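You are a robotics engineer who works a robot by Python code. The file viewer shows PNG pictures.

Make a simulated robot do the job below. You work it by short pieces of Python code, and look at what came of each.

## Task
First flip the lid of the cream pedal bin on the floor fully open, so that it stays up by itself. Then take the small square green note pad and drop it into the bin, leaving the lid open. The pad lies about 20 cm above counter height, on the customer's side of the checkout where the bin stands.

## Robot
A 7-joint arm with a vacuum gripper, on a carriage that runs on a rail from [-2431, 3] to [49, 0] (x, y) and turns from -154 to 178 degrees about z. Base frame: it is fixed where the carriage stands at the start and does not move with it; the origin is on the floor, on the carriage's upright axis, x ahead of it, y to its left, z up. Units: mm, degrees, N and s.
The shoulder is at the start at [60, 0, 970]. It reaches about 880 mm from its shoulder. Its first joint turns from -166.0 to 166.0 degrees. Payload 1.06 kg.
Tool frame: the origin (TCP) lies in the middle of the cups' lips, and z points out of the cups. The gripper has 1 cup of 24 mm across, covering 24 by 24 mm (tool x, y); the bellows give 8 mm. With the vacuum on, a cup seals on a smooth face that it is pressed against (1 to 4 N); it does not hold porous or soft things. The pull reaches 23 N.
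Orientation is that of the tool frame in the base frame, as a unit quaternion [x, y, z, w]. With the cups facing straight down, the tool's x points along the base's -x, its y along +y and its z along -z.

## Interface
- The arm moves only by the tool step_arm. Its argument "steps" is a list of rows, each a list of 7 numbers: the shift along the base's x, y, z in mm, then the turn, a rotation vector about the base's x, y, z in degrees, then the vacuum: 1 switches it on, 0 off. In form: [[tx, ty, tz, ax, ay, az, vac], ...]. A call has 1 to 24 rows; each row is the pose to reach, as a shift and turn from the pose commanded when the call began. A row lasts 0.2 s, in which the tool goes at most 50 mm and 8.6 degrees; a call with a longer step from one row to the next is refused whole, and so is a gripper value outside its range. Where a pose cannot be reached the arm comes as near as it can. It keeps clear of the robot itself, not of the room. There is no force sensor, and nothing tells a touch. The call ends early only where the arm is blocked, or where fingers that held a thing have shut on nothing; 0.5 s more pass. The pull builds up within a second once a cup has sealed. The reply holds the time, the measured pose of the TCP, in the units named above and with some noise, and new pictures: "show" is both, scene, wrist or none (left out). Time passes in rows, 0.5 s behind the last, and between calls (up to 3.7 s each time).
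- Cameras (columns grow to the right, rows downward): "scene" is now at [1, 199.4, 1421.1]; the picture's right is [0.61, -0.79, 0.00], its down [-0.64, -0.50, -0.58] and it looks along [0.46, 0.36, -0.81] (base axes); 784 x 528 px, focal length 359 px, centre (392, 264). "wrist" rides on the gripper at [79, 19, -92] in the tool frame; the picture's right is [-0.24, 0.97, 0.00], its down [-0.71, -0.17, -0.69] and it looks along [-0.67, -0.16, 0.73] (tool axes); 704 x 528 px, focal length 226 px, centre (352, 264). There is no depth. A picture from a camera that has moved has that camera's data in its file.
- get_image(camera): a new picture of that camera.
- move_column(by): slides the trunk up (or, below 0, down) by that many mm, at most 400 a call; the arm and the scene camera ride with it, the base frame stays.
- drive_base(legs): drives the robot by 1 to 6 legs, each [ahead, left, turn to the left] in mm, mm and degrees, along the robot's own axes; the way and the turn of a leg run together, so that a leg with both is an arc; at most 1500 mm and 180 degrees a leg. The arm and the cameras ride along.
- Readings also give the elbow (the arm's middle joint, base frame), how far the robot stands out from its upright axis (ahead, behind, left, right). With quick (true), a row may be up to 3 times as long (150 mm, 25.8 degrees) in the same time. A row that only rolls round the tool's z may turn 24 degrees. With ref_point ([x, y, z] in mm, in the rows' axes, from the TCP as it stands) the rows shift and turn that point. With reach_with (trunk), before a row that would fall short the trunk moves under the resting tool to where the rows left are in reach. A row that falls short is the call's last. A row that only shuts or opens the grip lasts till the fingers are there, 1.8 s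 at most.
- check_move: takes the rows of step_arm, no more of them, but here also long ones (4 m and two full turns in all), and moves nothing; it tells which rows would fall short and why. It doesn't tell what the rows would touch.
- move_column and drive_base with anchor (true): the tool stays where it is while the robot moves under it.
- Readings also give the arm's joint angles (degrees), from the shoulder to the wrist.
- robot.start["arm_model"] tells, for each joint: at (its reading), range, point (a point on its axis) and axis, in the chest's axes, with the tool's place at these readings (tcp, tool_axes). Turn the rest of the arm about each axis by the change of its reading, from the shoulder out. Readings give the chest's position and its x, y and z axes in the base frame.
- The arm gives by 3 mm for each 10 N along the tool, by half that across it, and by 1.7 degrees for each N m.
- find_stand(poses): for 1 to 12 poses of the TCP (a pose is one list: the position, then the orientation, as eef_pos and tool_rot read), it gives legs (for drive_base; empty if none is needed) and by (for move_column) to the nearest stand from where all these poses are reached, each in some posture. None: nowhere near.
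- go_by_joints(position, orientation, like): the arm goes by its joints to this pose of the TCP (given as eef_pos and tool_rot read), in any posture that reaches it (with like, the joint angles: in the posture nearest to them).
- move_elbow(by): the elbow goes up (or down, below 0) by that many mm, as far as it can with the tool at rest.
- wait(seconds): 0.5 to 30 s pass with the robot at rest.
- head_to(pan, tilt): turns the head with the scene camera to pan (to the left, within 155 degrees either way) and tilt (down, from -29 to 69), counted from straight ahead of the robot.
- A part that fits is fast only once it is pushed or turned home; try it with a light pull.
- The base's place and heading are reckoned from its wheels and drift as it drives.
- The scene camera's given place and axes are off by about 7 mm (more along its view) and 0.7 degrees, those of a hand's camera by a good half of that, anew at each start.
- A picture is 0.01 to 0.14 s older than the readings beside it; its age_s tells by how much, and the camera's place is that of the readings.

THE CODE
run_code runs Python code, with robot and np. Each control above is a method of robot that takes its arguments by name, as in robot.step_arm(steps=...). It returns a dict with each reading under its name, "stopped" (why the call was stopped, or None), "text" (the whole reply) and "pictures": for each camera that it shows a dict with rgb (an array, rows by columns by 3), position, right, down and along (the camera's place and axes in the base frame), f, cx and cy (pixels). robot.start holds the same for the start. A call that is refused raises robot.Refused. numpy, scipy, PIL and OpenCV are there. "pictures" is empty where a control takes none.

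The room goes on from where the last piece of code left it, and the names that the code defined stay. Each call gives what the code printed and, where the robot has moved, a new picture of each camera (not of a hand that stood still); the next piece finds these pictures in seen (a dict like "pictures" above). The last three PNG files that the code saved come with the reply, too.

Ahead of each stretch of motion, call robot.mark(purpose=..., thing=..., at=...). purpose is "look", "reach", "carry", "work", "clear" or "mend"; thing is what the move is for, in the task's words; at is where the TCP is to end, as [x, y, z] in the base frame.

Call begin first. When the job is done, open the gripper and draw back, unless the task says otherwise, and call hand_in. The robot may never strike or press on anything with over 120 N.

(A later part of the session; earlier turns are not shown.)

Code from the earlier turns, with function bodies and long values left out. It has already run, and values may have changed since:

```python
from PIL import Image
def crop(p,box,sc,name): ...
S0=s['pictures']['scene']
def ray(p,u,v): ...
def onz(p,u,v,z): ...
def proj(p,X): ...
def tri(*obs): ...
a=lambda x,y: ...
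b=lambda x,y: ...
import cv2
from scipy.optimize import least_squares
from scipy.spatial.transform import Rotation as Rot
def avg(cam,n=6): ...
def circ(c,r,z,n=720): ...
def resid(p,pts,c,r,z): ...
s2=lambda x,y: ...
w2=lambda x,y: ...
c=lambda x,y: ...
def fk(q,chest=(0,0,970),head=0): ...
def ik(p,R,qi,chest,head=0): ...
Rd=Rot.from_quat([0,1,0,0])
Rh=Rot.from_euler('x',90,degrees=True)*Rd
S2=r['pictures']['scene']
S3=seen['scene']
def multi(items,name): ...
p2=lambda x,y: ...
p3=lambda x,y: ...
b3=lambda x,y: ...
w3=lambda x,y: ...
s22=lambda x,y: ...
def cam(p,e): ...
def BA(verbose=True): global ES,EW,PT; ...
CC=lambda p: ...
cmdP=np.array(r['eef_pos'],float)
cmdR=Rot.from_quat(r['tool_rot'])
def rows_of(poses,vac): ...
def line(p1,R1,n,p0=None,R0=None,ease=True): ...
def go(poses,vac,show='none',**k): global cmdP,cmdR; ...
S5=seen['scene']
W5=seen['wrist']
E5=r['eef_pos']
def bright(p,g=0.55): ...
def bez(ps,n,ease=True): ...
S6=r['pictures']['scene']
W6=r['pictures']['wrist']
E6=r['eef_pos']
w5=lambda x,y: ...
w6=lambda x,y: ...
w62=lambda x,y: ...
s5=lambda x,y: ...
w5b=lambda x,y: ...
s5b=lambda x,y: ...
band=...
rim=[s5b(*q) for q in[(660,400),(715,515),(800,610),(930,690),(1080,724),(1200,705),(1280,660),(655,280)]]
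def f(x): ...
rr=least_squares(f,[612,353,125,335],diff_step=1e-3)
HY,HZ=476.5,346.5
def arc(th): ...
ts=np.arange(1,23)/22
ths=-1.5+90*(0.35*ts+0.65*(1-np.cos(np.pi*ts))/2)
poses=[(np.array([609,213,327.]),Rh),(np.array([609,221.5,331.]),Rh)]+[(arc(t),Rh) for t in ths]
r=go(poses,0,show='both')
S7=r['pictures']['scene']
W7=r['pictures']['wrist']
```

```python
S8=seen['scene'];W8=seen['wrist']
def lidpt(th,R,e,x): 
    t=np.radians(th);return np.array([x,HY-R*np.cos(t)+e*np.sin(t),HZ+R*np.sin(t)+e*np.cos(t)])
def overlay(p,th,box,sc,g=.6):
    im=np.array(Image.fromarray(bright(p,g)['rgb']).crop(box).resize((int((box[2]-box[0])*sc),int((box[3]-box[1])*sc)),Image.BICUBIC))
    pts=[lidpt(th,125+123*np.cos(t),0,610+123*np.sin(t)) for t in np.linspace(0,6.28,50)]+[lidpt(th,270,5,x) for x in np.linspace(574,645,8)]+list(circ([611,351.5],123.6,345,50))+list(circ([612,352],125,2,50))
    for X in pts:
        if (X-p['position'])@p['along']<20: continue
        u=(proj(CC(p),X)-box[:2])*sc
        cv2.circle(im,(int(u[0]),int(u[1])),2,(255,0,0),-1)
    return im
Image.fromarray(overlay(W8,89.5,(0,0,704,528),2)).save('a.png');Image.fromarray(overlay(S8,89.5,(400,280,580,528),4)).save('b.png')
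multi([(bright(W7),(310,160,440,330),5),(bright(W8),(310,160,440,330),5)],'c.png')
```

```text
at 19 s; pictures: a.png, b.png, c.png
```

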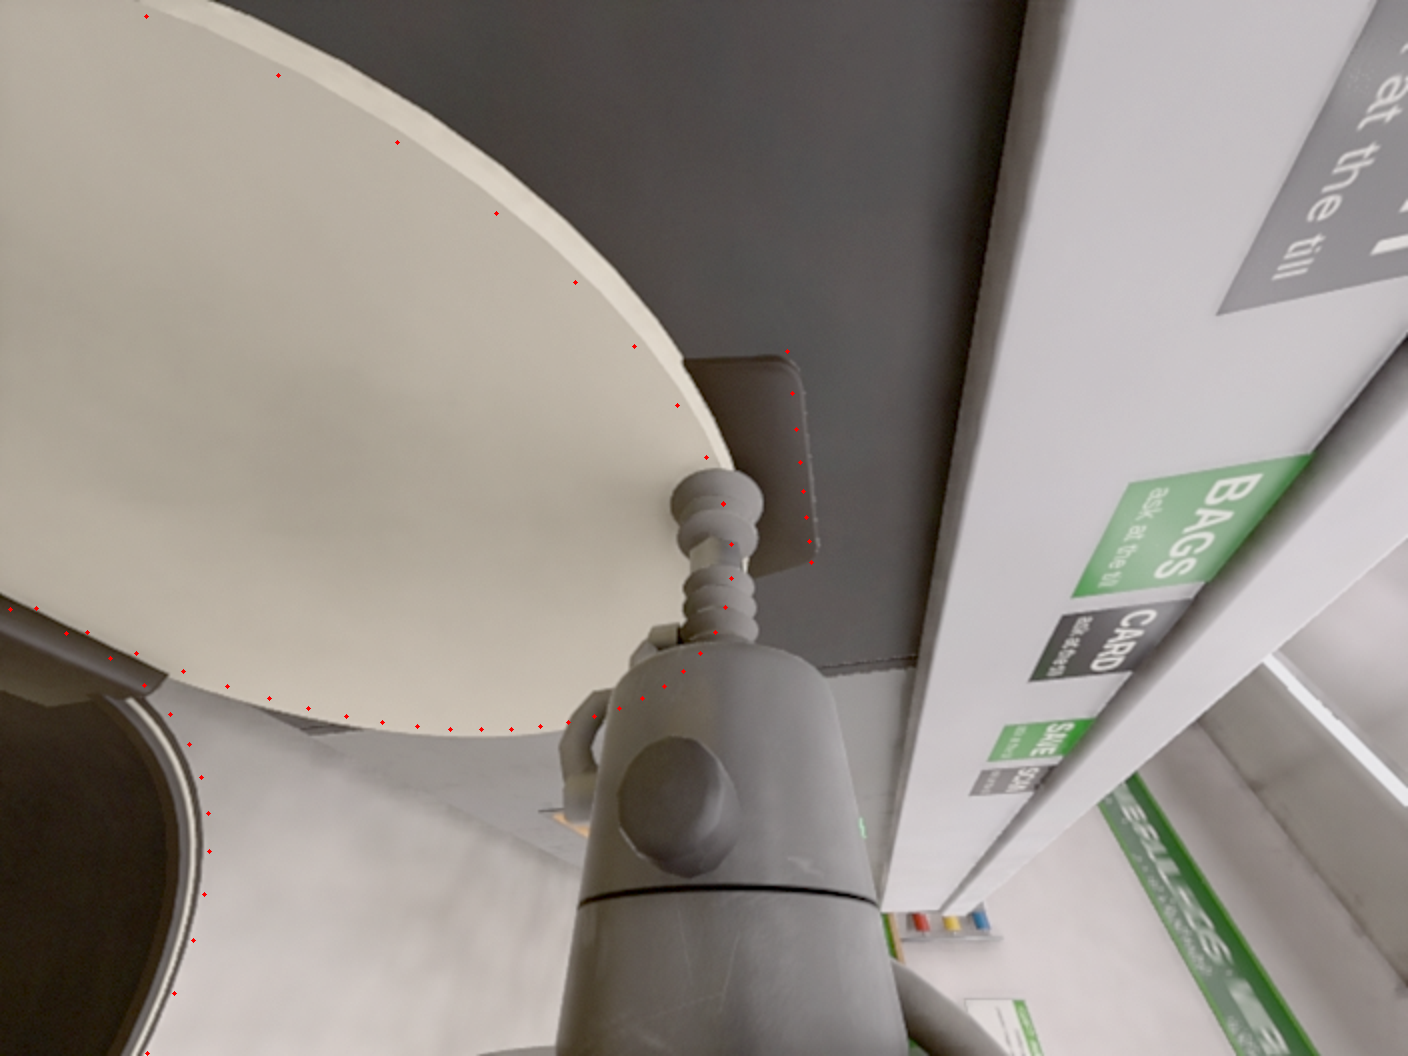

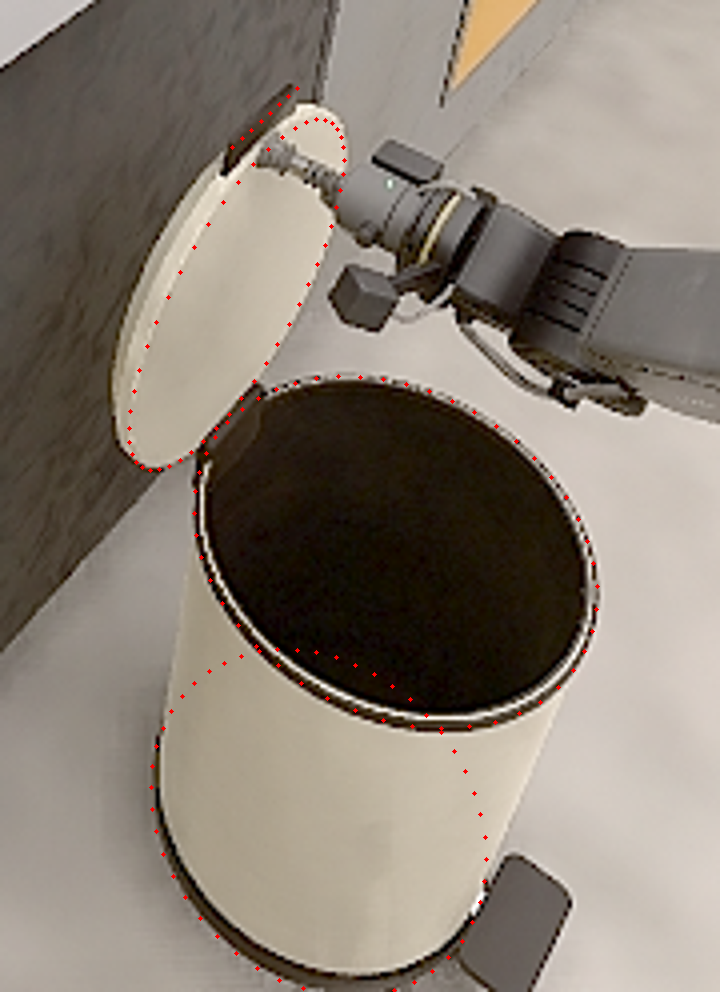

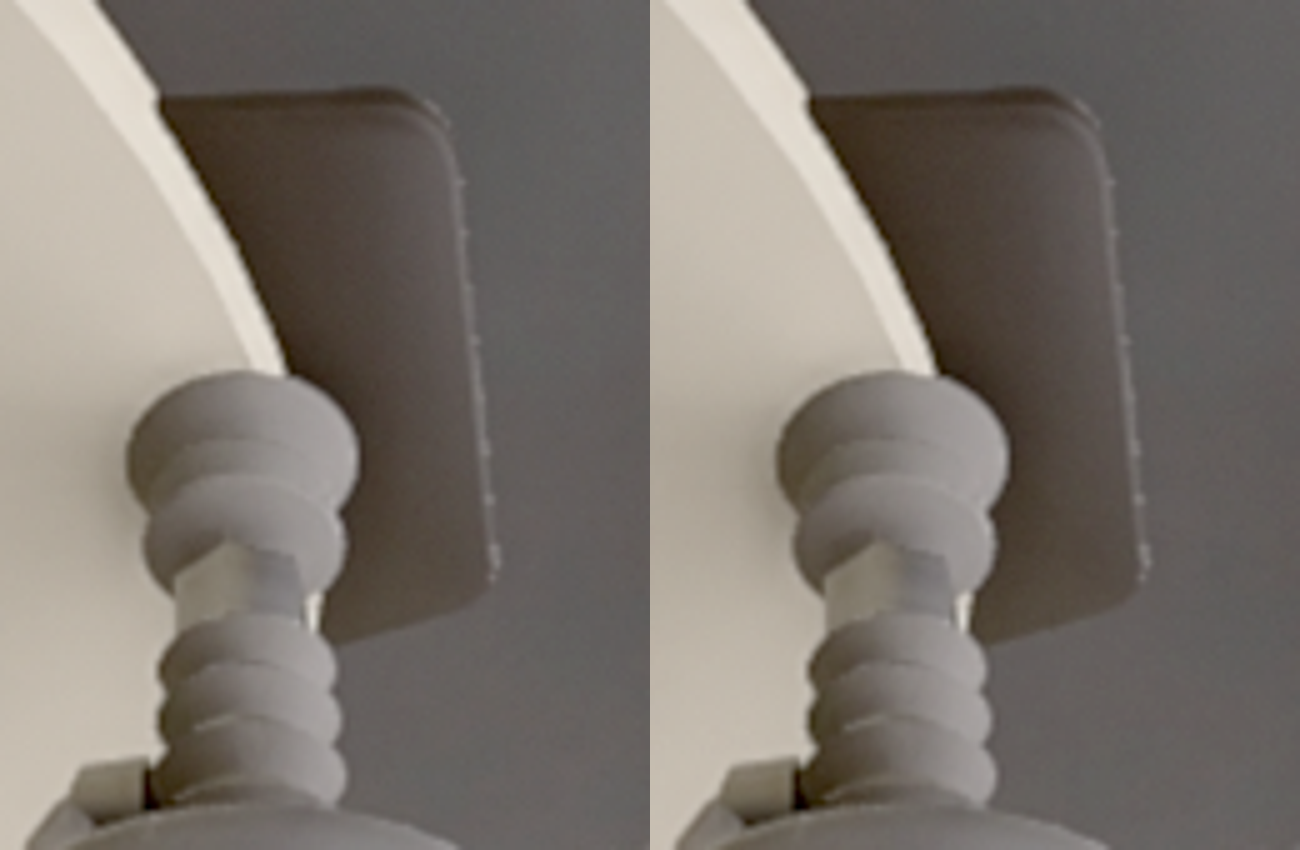

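```python
poses=[(arc(t),Rh) for t in (89.7,91.5,93.5,95.3,96.5)]
robot.mark(purpose="work",thing="lid of the cream pedal bin",at=list(map(float,poses[-1][0].round())))
r=go(poses,0,show='both')
S9=r['pictures']['scene'];W9=r['pictures']['wrist']
Image.fromarray(overlay(W9,97.5,(0,0,704,528),2)).save('a.png');Image.fromarray(np.hstack([overlay(S8,89.5,(400,280,580,528),4),overlay(S9,97.5,(400,280,580,528),4)])).save('b.png')
```

```text
clock: 19.8
eef_pos: [609.2, 508.4, 592.9]
tool_rot: [0.0, 0.706, 0.708, 0.0]
joint angles: [0.5, 61.7, 17.7, 73.0, 99.9, 60.0, -50.0]
elbow: [388.2, 131.6, 795.7]
joints allow a turn about the tool's z of: [220.0, -120.0]
trunk travel left (down, up): [-77.0, 513.0]
robot x, y, heading: [44.3, -0.3, 19.5]
stands out: [722.0, 2571.0, 1016.0, 219.0]
chest position: [45.5, -0.1, 669.1]
chest axes: [[0.9424, 0.3346, 0.0003], [-0.3346, 0.9424, 0.0002], [-0.0002, -0.0003, 1.0]]
head pan, tilt: [22.0, 32.0]
err [ 0.2 -2.4  1.6] [0.2 0.  0. ]
at 20 s; pictures: scene, wrist, a.png, b.png
```

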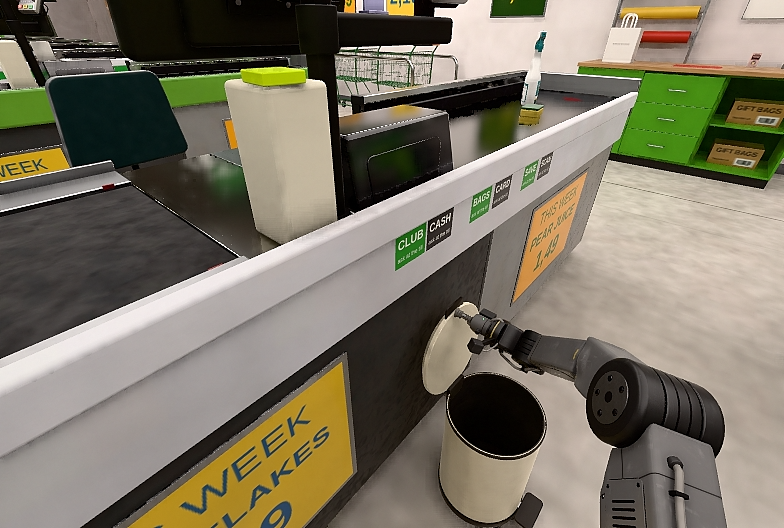

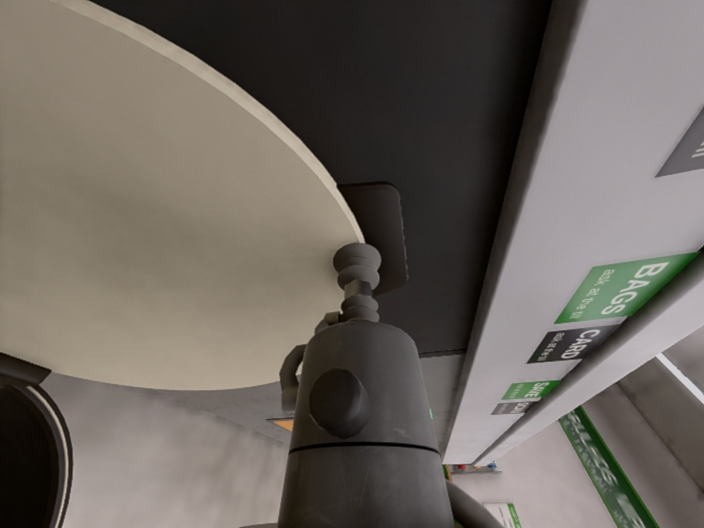

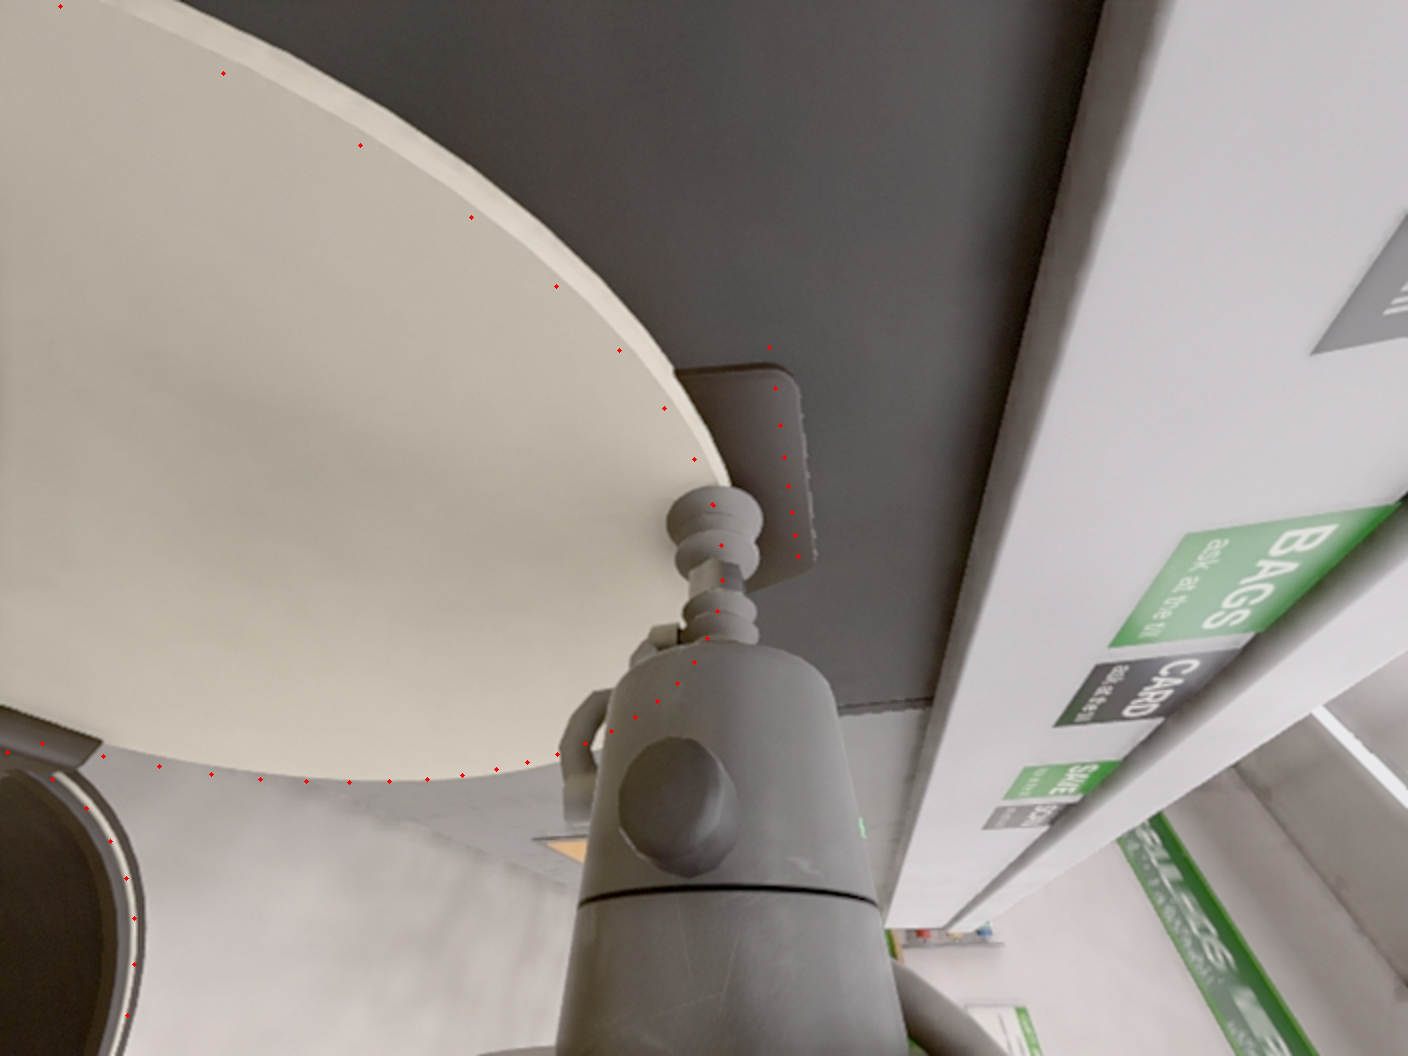

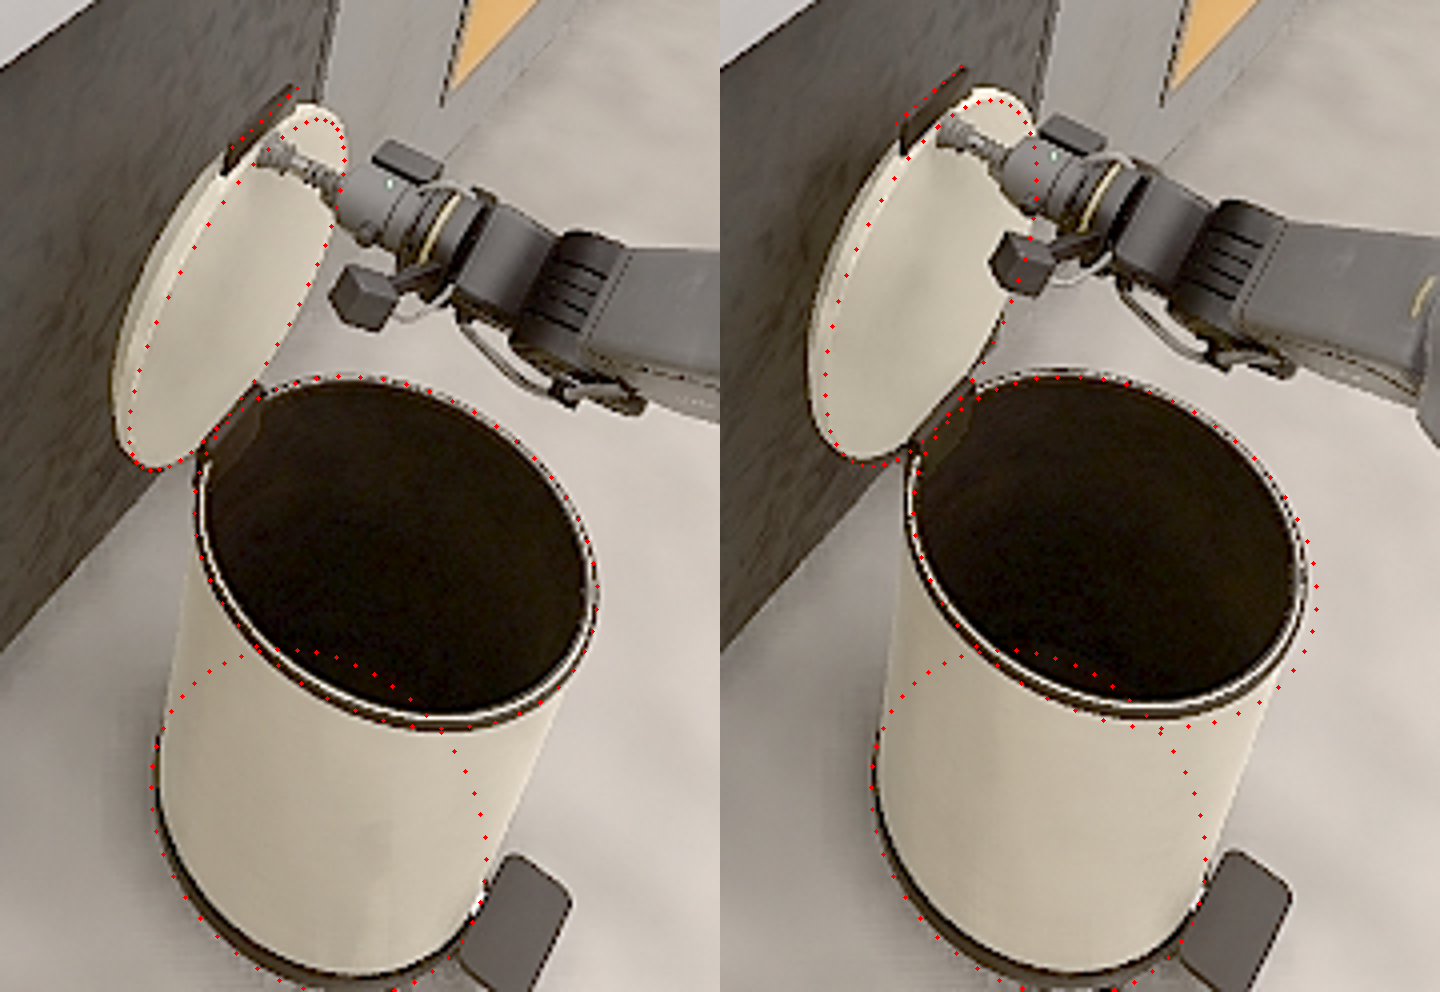

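```python
ys=[507,503,499,496,493,490,487,483,478,470,460,450]
poses=[(np.array([609,y,np.interp(y,[470,511],[593.5,591.3])]),Rh) for y in ys]
robot.mark(purpose="clear",thing="lid of the cream pedal bin",at=[609,450,594])
r=go(poses,0,show='both')
S10=r['pictures']['scene'];W10=r['pictures']['wrist']
Image.fromarray(overlay(W10,92.5,(0,0,704,528),2)).save('a.png');Image.fromarray(np.hstack([overlay(S8,89.5,(400,280,580,528),4),overlay(S10,92.5,(400,280,580,528),4)])).save('b.png')
```

```text
clock: 22.5
eef_pos: [610.0, 451.2, 592.6]
tool_rot: [0.0, 0.706, 0.708, 0.0]
joint angles: [6.3, 57.7, 17.0, 81.2, 98.4, 64.8, -52.6]
elbow: [389.4, 102.2, 815.2]
joints allow a turn about the tool's z of: [220.0, -120.0]
trunk travel left (down, up): [-77.0, 513.0]
robot x, y, heading: [44.3, -0.3, 19.6]
stands out: [703.0, 2571.0, 1016.0, 218.0]
chest position: [45.6, 0.0, 669.1]
chest axes: [[0.9423, 0.3347, 0.0], [-0.3347, 0.9423, 0.0001], [0.0, -0.0001, 1.0]]
head pan, tilt: [22.0, 32.0]
err [ 1.   1.2 -0.9] [0.2 0.  0. ]
at 23 s; pictures: scene, wrist, a.png, b.png
```

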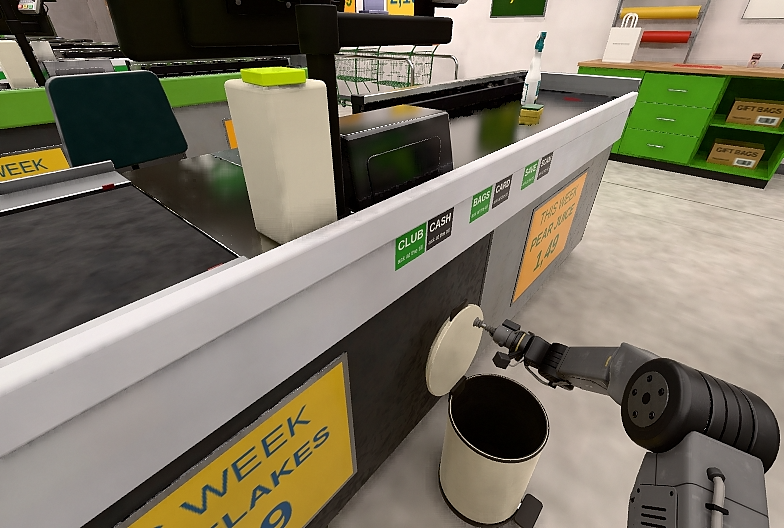

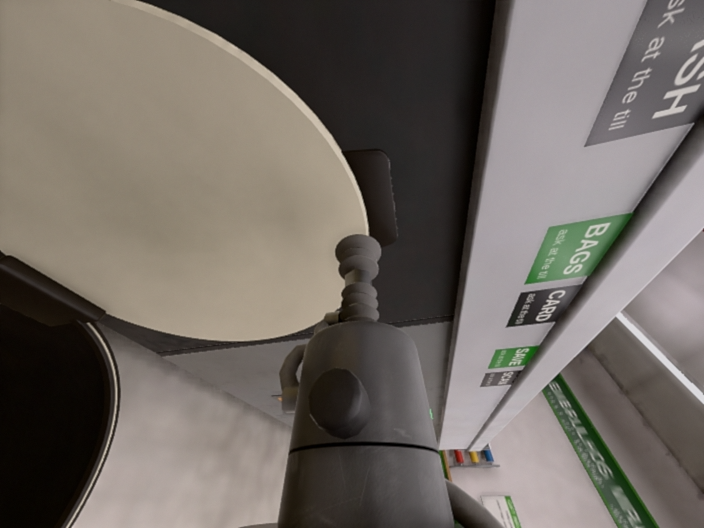

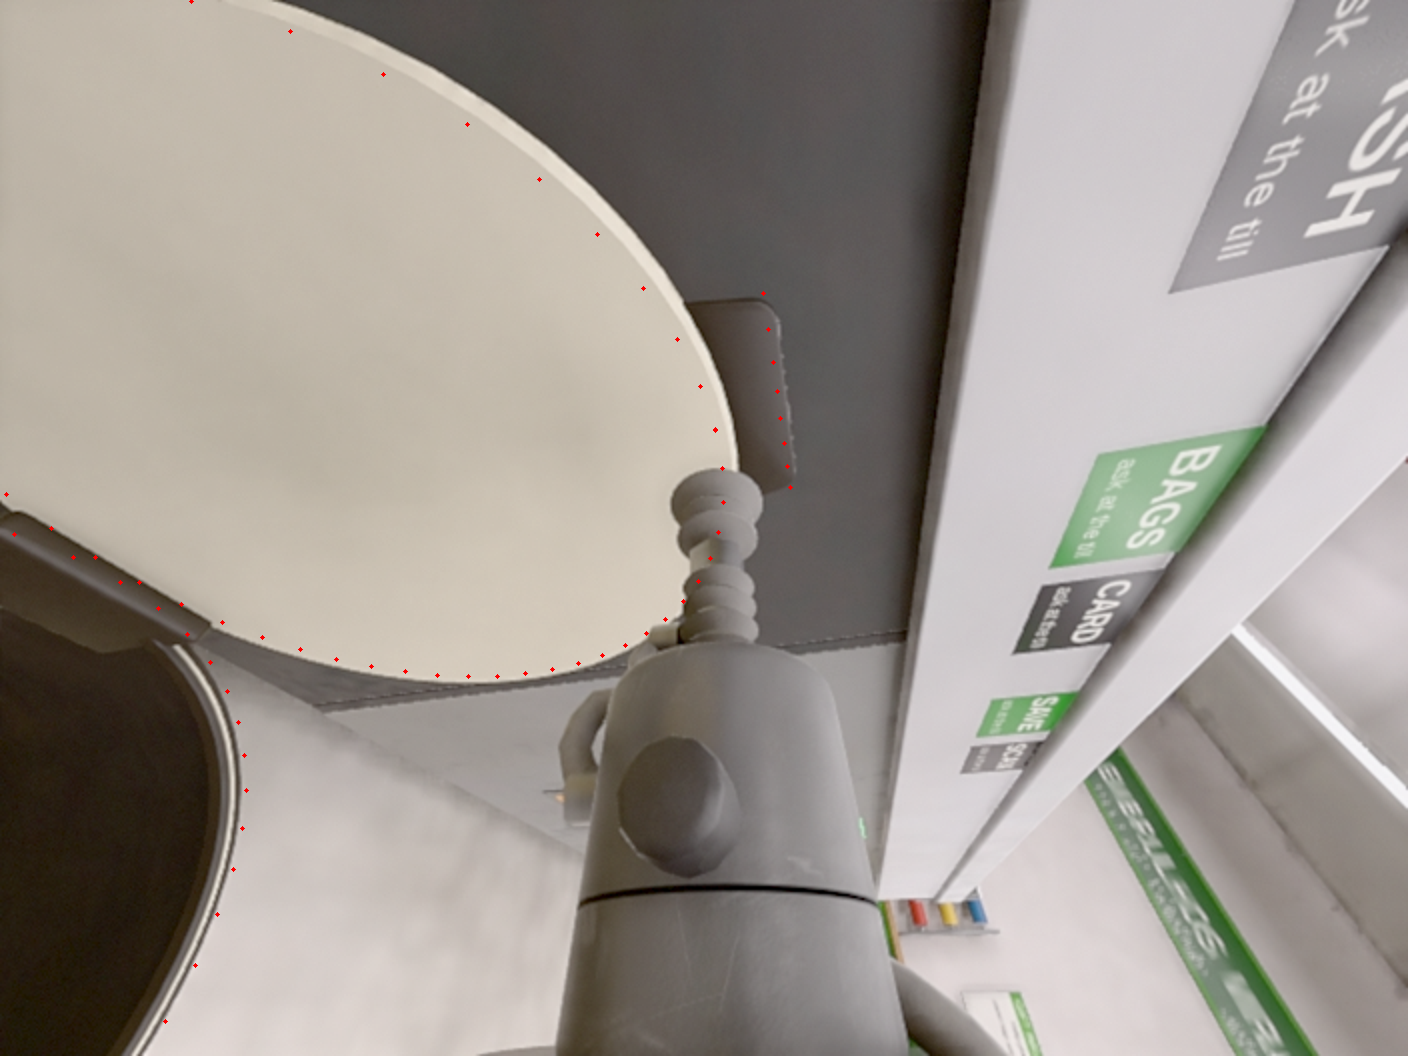

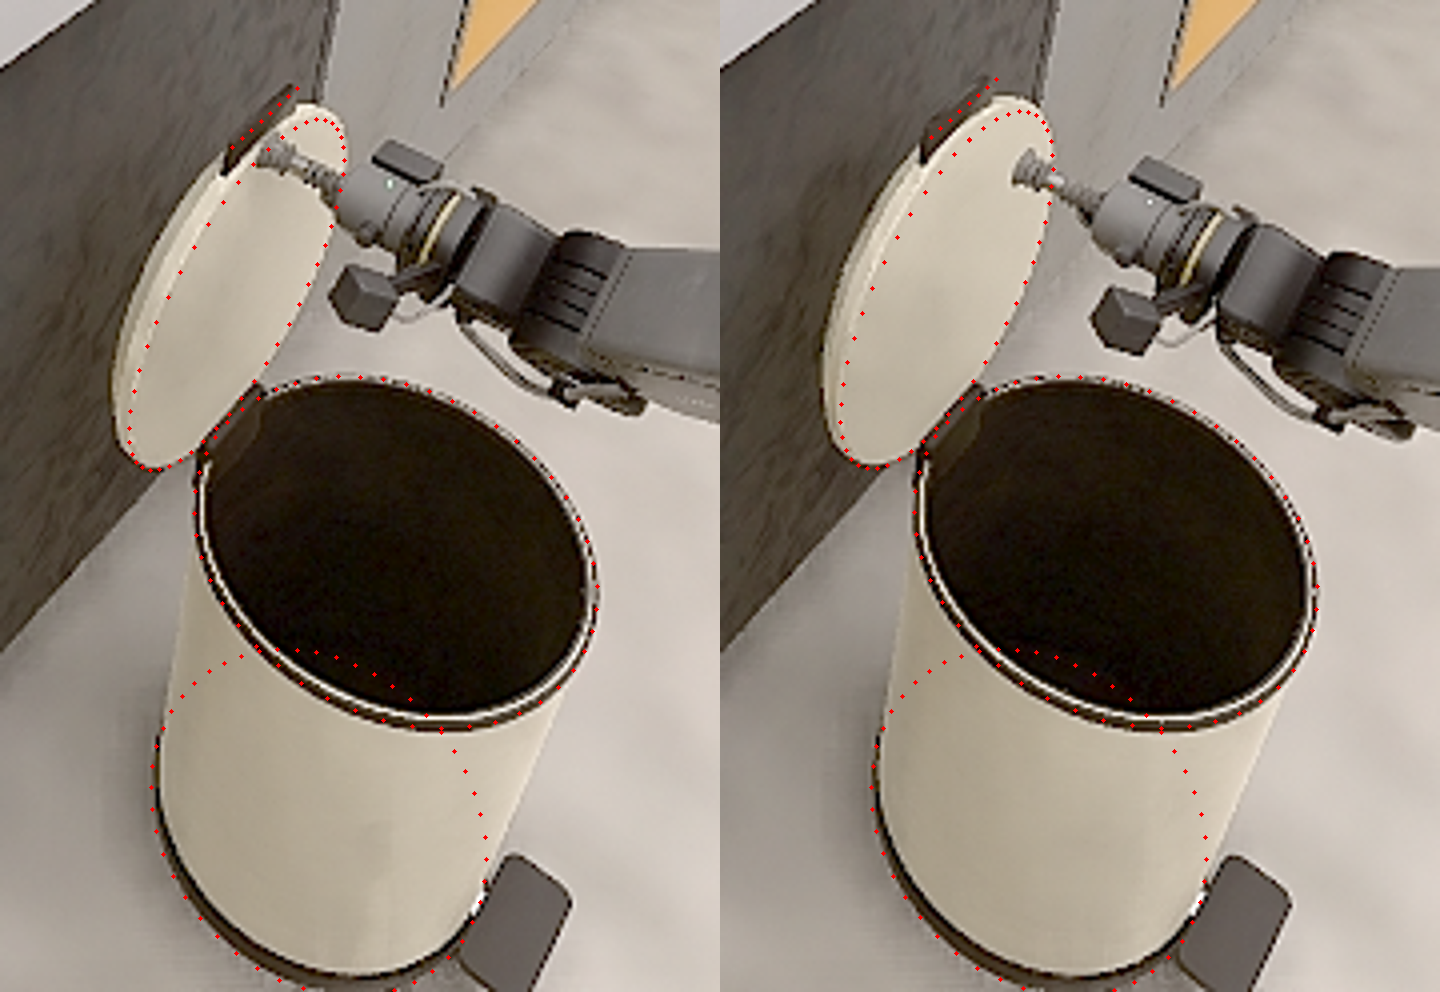

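```python
multi([(bright(S2,.45),(140,140,280,390),4),(bright(S0,.45),(270,0,370,200),4),(bright(S10,.45),(220,0,370,200),4)],'a.png')
multi([(bright(S3,.45),(60,0,260,200),4),(S10,(225,50,325,110),8)],'b.png')
for n in ('pad0','pad1','pad2','pad3'): print(((proj(CC(S10),PT[n])-[225,50])*8+[800,0]).round())
```

```text
[925. 158.]
[1258.  133.]
[1440.  159.]
[1094.  191.]
at 23 s; pictures: a.png, b.png
```

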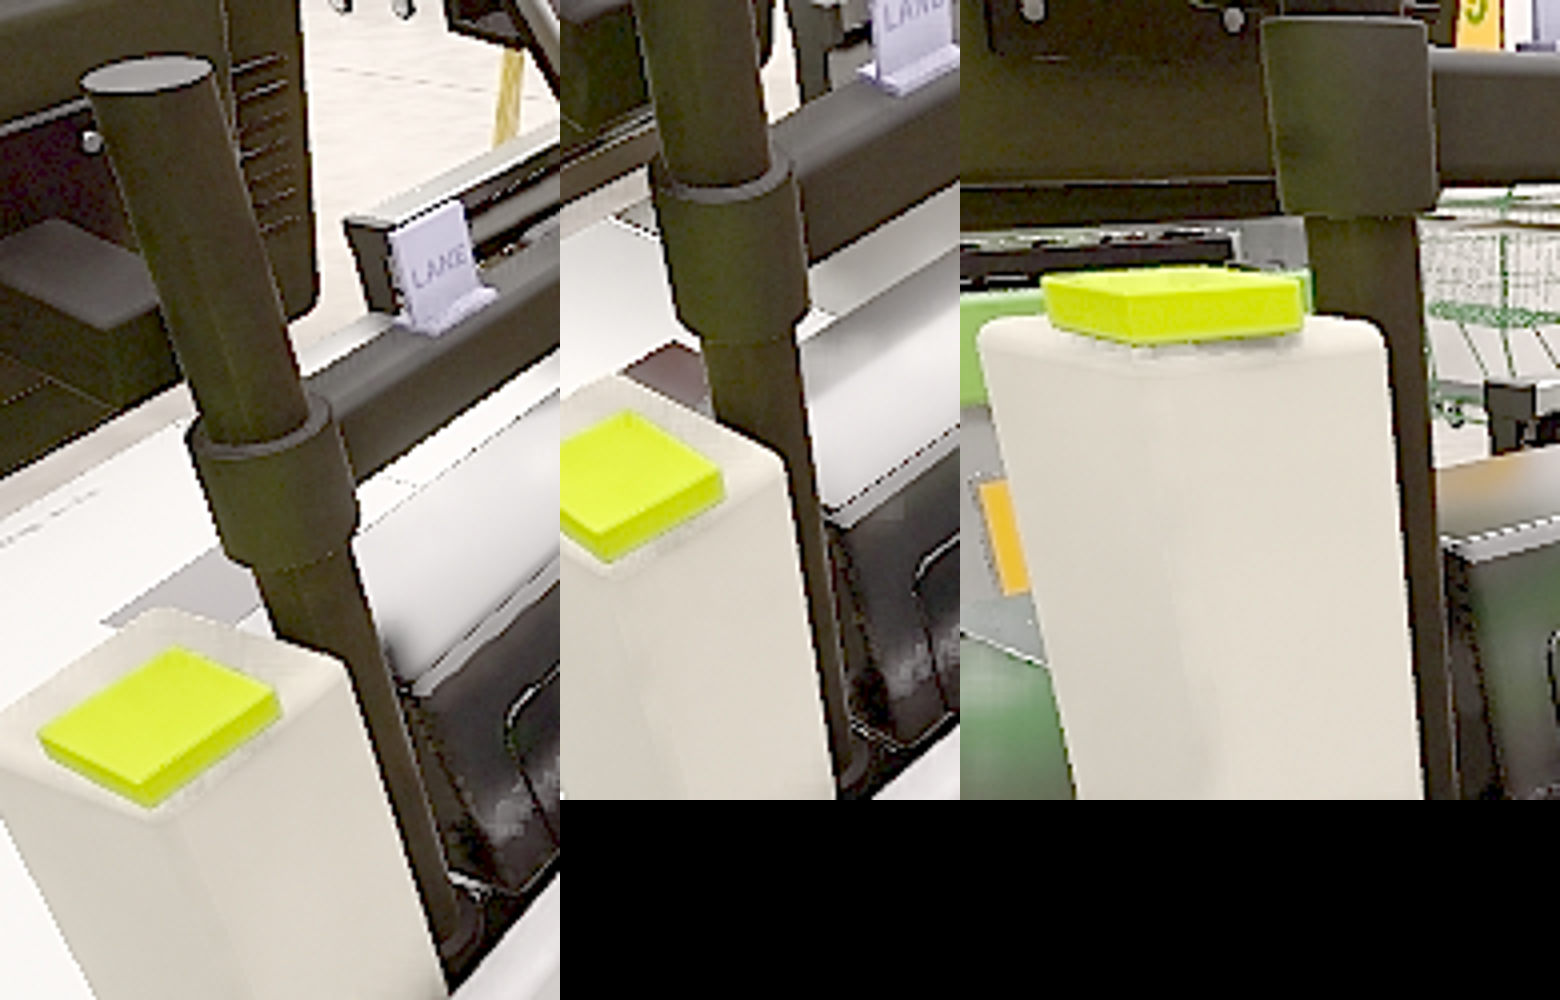

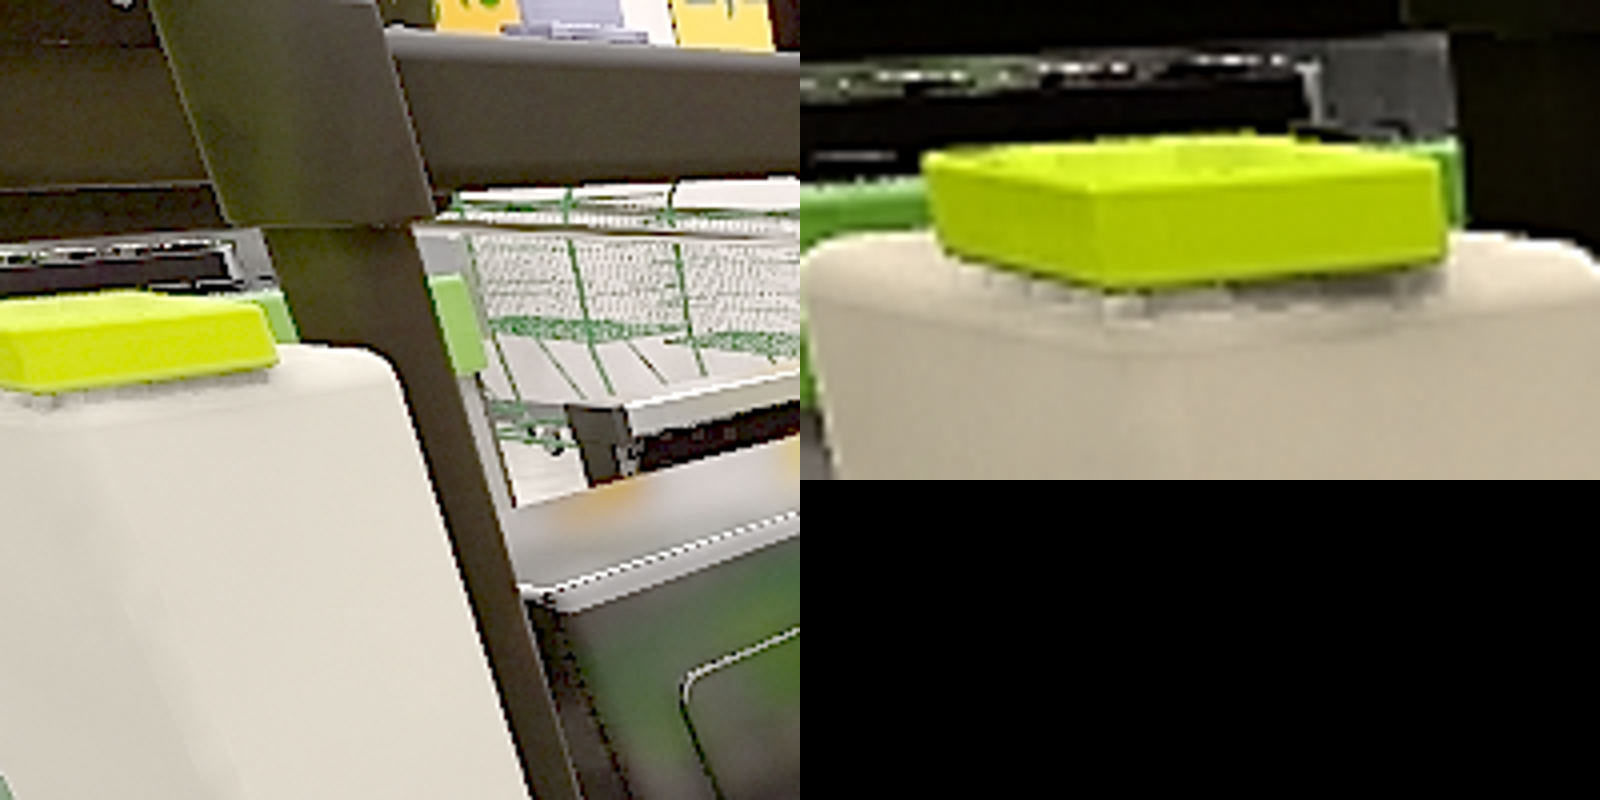

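```python
X,e=tri((CC(S2),140+259/4,140+425/4),(CC(S0),270+(721-560)/4,175/4),(CC(S10),220+(1345-960)/4,22/4));print('collar top',X,e)
o,d=ray(CC(S2),140+146/4,140+75/4);print('pole top',o+d*np.hypot(*(X-o)[:2])/np.hypot(*d[:2]),'collar r',82/4/359.4*((X-S10['position'])@S10['along']))
print('monitor screw',tri((CC(S2),250/2,480/2),(CC(S0),467/2,47/2),(CC(S10),220+(1035-960)/4,8/4)))
print('arm end',tri((CC(S2),634/2,385/2),(CC(S10),451,26)))
PAD=np.mean([PT['pad%d'%i] for i in range(4)],0);print(PAD)
ch=np.array([45.6,0,1175.]);q=np.array(r['joint angles'])
Rp=Rot.from_euler('z',50,degrees=True)*Rd
p0=cmdP+[0,0,506]
ps=bez([p0,[480,400,1180],[265,420,1190],[272,585,1160]],12);Rs=[R for _,R in line(p0,Rp,12)]
for p,R in list(zip(ps,Rs))+[(PAD+[0,0,25],Rp),(PAD-[0,0,4],Rp)]:
    q,e=ik(p,R.as_matrix(),q,ch,19.6);pts=fk(q,ch,19.6)[2];print(p.round(),q.round(),round(e,1),pts[3].round(),pts[5].round())
```

```text
collar top [ 360.4  621.3 1183.6] [0.8, 1.0, 0.3]
pole top [ 360.10359331  621.5274355  1316.14958652] collar r 25.757786268781306
monitor screw (array([ 324. ,  739.7, 1189.4]), [0.4, 0.4, 0.4])
arm end (array([ 648.7,  607.8, 1165.9]), [1.6, 1.6])
[ 274.66843783  604.80911185 1118.65932371]
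[ 593.  444. 1109.] [  6.  53.  16.  86.  96.  64. -52.] 0.0 [ 378.   97. 1346.] [ 598.  247. 1121.]
[ 567.  437. 1122.] [  5.  47.  15.  91.  93.  62. -52.] 0.0 [ 357.   94. 1377.] [ 580.  242. 1152.]
[ 532.  430. 1137.] [  4.  39.  13.  98.  87.  59. -50.] 0.0 [ 326.   93. 1411.] [ 553.  241. 1190.]
[ 488.  426. 1151.] [  0.  30.  12. 104.  80.  55. -46.] 0.0 [ 286.   92. 1444.] [ 516.  248. 1232.]
[ 439.  428. 1163.] [ -5.  22.  11. 109.  70.  50. -39.] 0.0 [ 242.   91. 1469.] [ 473.  267. 1273.]
[ 390.  437. 1171.] [-12.  16.  11. 111.  57.  46. -27.] 0.0 [ 206.   91. 1484.] [ 426.  299. 1309.]
[ 346.  454. 1175.] [-21.  13.  10. 109.  40.  45. -10.] 0.0 [ 184.   98. 1489.] [ 380.  344. 1336.]
[ 311.  479. 1175.] [-31.  15.   9. 103.  24.  48.   5.] 0.0 [ 176.  118. 1485.] [ 340.  398. 1353.]
[ 289.  509. 1172.] [-40.  21.   7.  94.  12.  54.  16.] 0.0 [ 176.  152. 1472.] [ 309.  455. 1362.]
[ 276.  539. 1168.] [-46.  27.   5.  83.   5.  62.  22.] 0.0 [ 177.  190. 1452.] [ 289.  509. 1363.]
[ 272.  566. 1163.] [-50.  35.   4.  72.   0.  70.  24.] 0.0 [ 177.  226. 1427.] [ 277.  554. 1361.]
[ 272.  585. 1160.] [-52.  40.   3.  63.  -2.  77.  24.] 0.0 [ 178.  251. 1403.] [ 272.  585. 1358.]
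[ 275.  605. 1144.] [-52.  46.   3.  57.  -2.  77.  25.] 0.0 [ 181.  270. 1381.] [ 275.  605. 1342.]
[ 275.  605. 1115.] [-52.  47.   3.  60.  -2.  73.  25.] 0.0 [ 183.  274. 1376.] [ 275.  605. 1313.]
at 23 s; pictures: none, as the robot has not moved
```

```python
def armov(p,q,ch,hd,box,sc):
    im=np.array(Image.fromarray(bright(p,.5)['rgb']).crop(box).resize((int((box[2]-box[0])*sc),int((box[3]-box[1])*sc)),Image.BICUBIC))
    t,R,pts=fk(q,np.array(ch),hd);q2=np.array(q,float);q2[5]+=1
    ax=Rot.from_matrix(fk(q2,np.array(ch),hd)[1]@R.T).as_rotvec();ax/=np.linalg.norm(ax)
    for base in (pts[5],pts[5]+50*R[:,2]):
      for k in range(-60,61,10):
        u=(proj(CC(p),base+k*ax)-box[:2])*sc
        cv2.circle(im,(int(u[0]),int(u[1])),3,(255,0,0) if k>0 else (0,255,0) if k<0 else (255,255,0),-1)
    return im
Image.fromarray(armov(S3,[-3.9,-2.6,5.9,69.5,0.3,113.1,9.9],[0,1.2,671],0,(620,0,784,200),5)).save('a.png')
Image.fromarray(armov(S5,[27.9,73.9,1.5,83.2,81.9,91.7,-67.5],[45.6,.1,669.1],19.6,(570,420,784,528),7)).save('b.png')
Image.fromarray(armov(S10,[6.3,57.7,17.0,81.2,98.4,64.8,-52.6],[45.6,.1,669.1],19.6,(465,300,645,410),8)).save('c.png')
```

```text
at 23 s; pictures: a.png, b.png, c.png
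```

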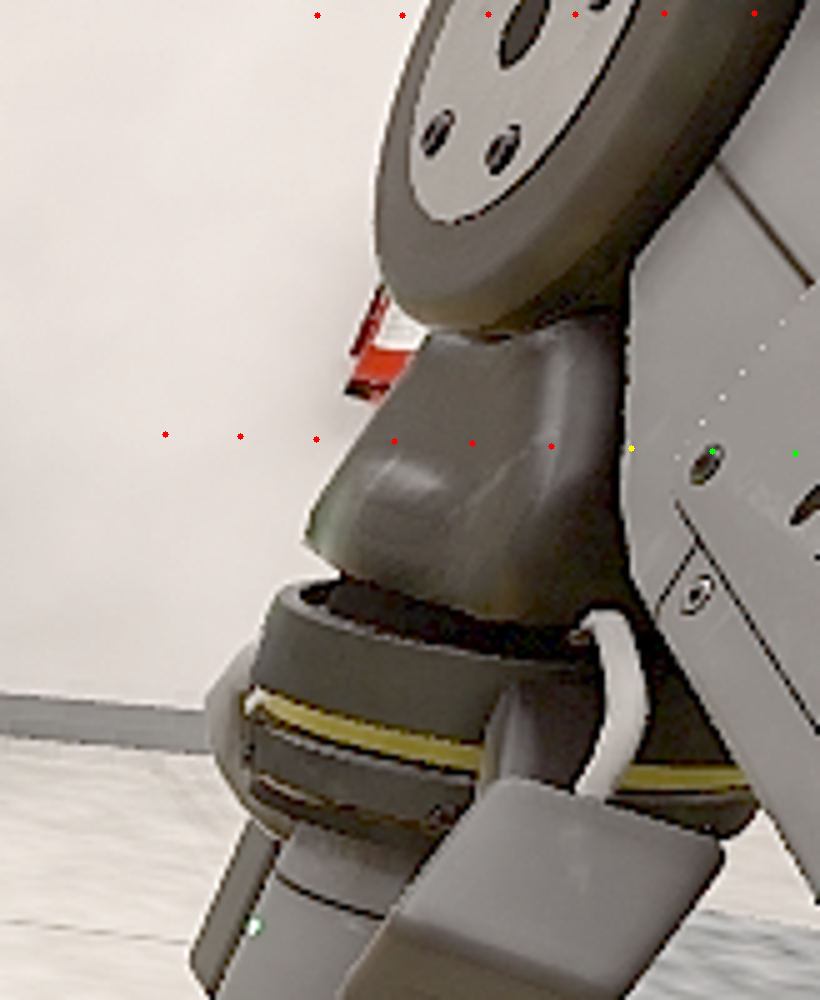

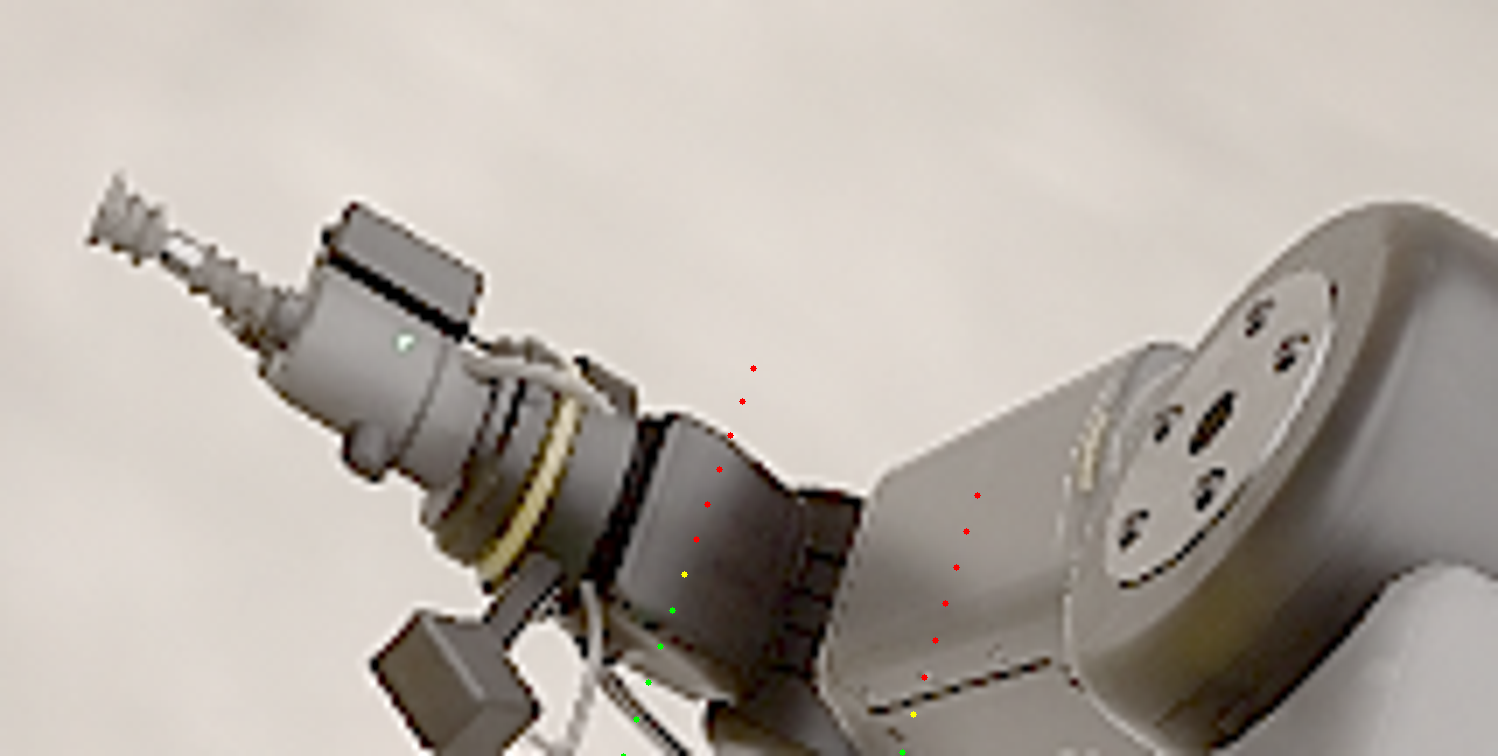

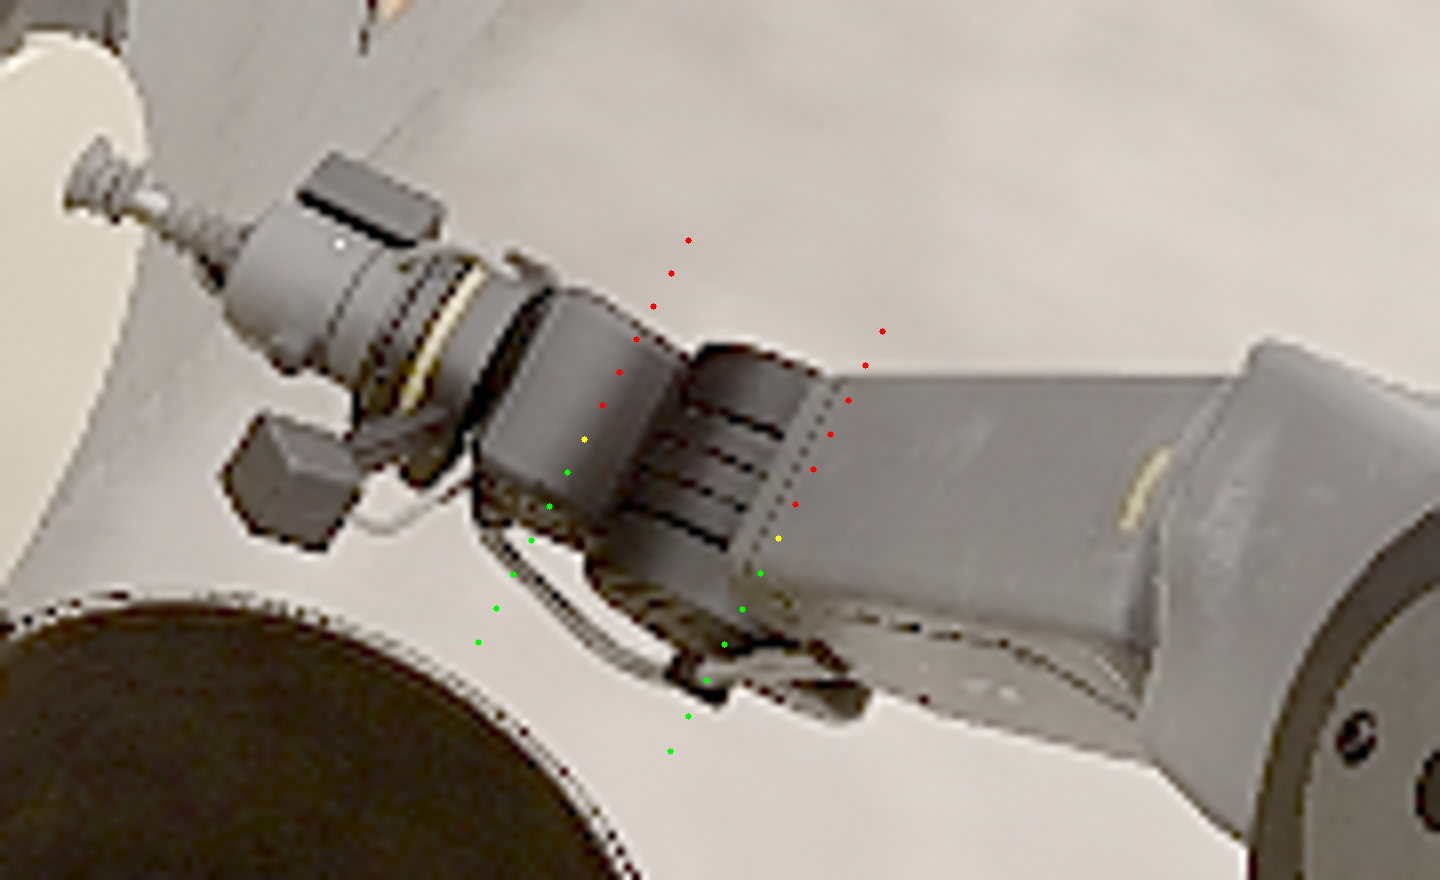

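```python
robot.mark(purpose="reach",thing="small square green note pad",at=[273,604,1116])
r=robot.move_column(by=400);print(r['stopped'],r['eef_pos'])
if not r['stopped']:
    r=robot.move_column(by=103);print(r['text'])
    cmdP=np.array(r['eef_pos'],float)
    n=15
    ps=bez([cmdP,[480,400,1180],[250,400,1200],[268,578,1158]],n);Rs=[R for _,R in line(cmdP,Rp,n,ease=False)]
    poses=list(zip(ps,Rs))
    print(np.linalg.norm(np.diff(ps,axis=0),axis=1).max(),np.degrees((Rp*cmdR.inv()).magnitude())/n)
    ck=robot.check_move(steps=rows_of(poses+[(PAD+[0,0,25],Rp),(PAD-[0,0,5],Rp)],0))['text'];print(ck)
    if 'every row is in reach' in ck and not r['stopped']:
        r=go(poses,0,show='both');S11=r['pictures']['scene'];W11=r['pictures']['wrist'];E11=r['eef_pos']
```

```text
None [608.2, 451.0, 992.1]
clock: 29.4
eef_pos: [608.8, 450.3, 1095.6]
tool_rot: [0.0, 0.706, 0.708, 0.0]
joint angles: [5.5, 57.6, 15.7, 81.3, 99.2, 65.6, -52.5]
elbow: [390.3, 103.9, 1319.2]
trunk travel left (down, up): [-580.0, 10.0]
robot x, y, heading: [44.3, -0.3, 19.6]
stands out: [703.0, 2571.0, 1016.0, 219.0]
chest position: [44.5, -0.6, 1173.0]
chest axes: [[0.9423, 0.3347, 0.0], [-0.3347, 0.9423, 0.0], [0.0, 0.0, 1.0]]
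head pan, tilt: [22.0, 32.0]
42.21401801773986 6.685905675784167
every row is in reach
clock: 32.9
eef_pos: [268.7, 578.4, 1157.7]
tool_rot: [-0.425, 0.905, -0.001, -0.001]
joint angles: [-50.3, 39.1, 6.0, 65.8, -3.9, 75.4, 25.3]
elbow: [182.2, 247.1, 1410.1]
joints allow a turn about the tool's z of: [160.0, -220.0]
trunk travel left (down, up): [-580.0, 10.0]
robot x, y, heading: [44.3, -0.3, 19.6]
stands out: [457.0, 2571.0, 1016.0, 219.0]
chest position: [44.6, -1.1, 1173.0]
chest axes: [[0.9423, 0.3347, 0.0], [-0.3347, 0.9423, 0.0004], [0.0001, -0.0004, 1.0]]
head pan, tilt: [22.0, 32.0]
err [ 0.7  0.4 -0.3] [-0.2  0.1  0.3]
at 33 s; pictures: scene, wrist
```

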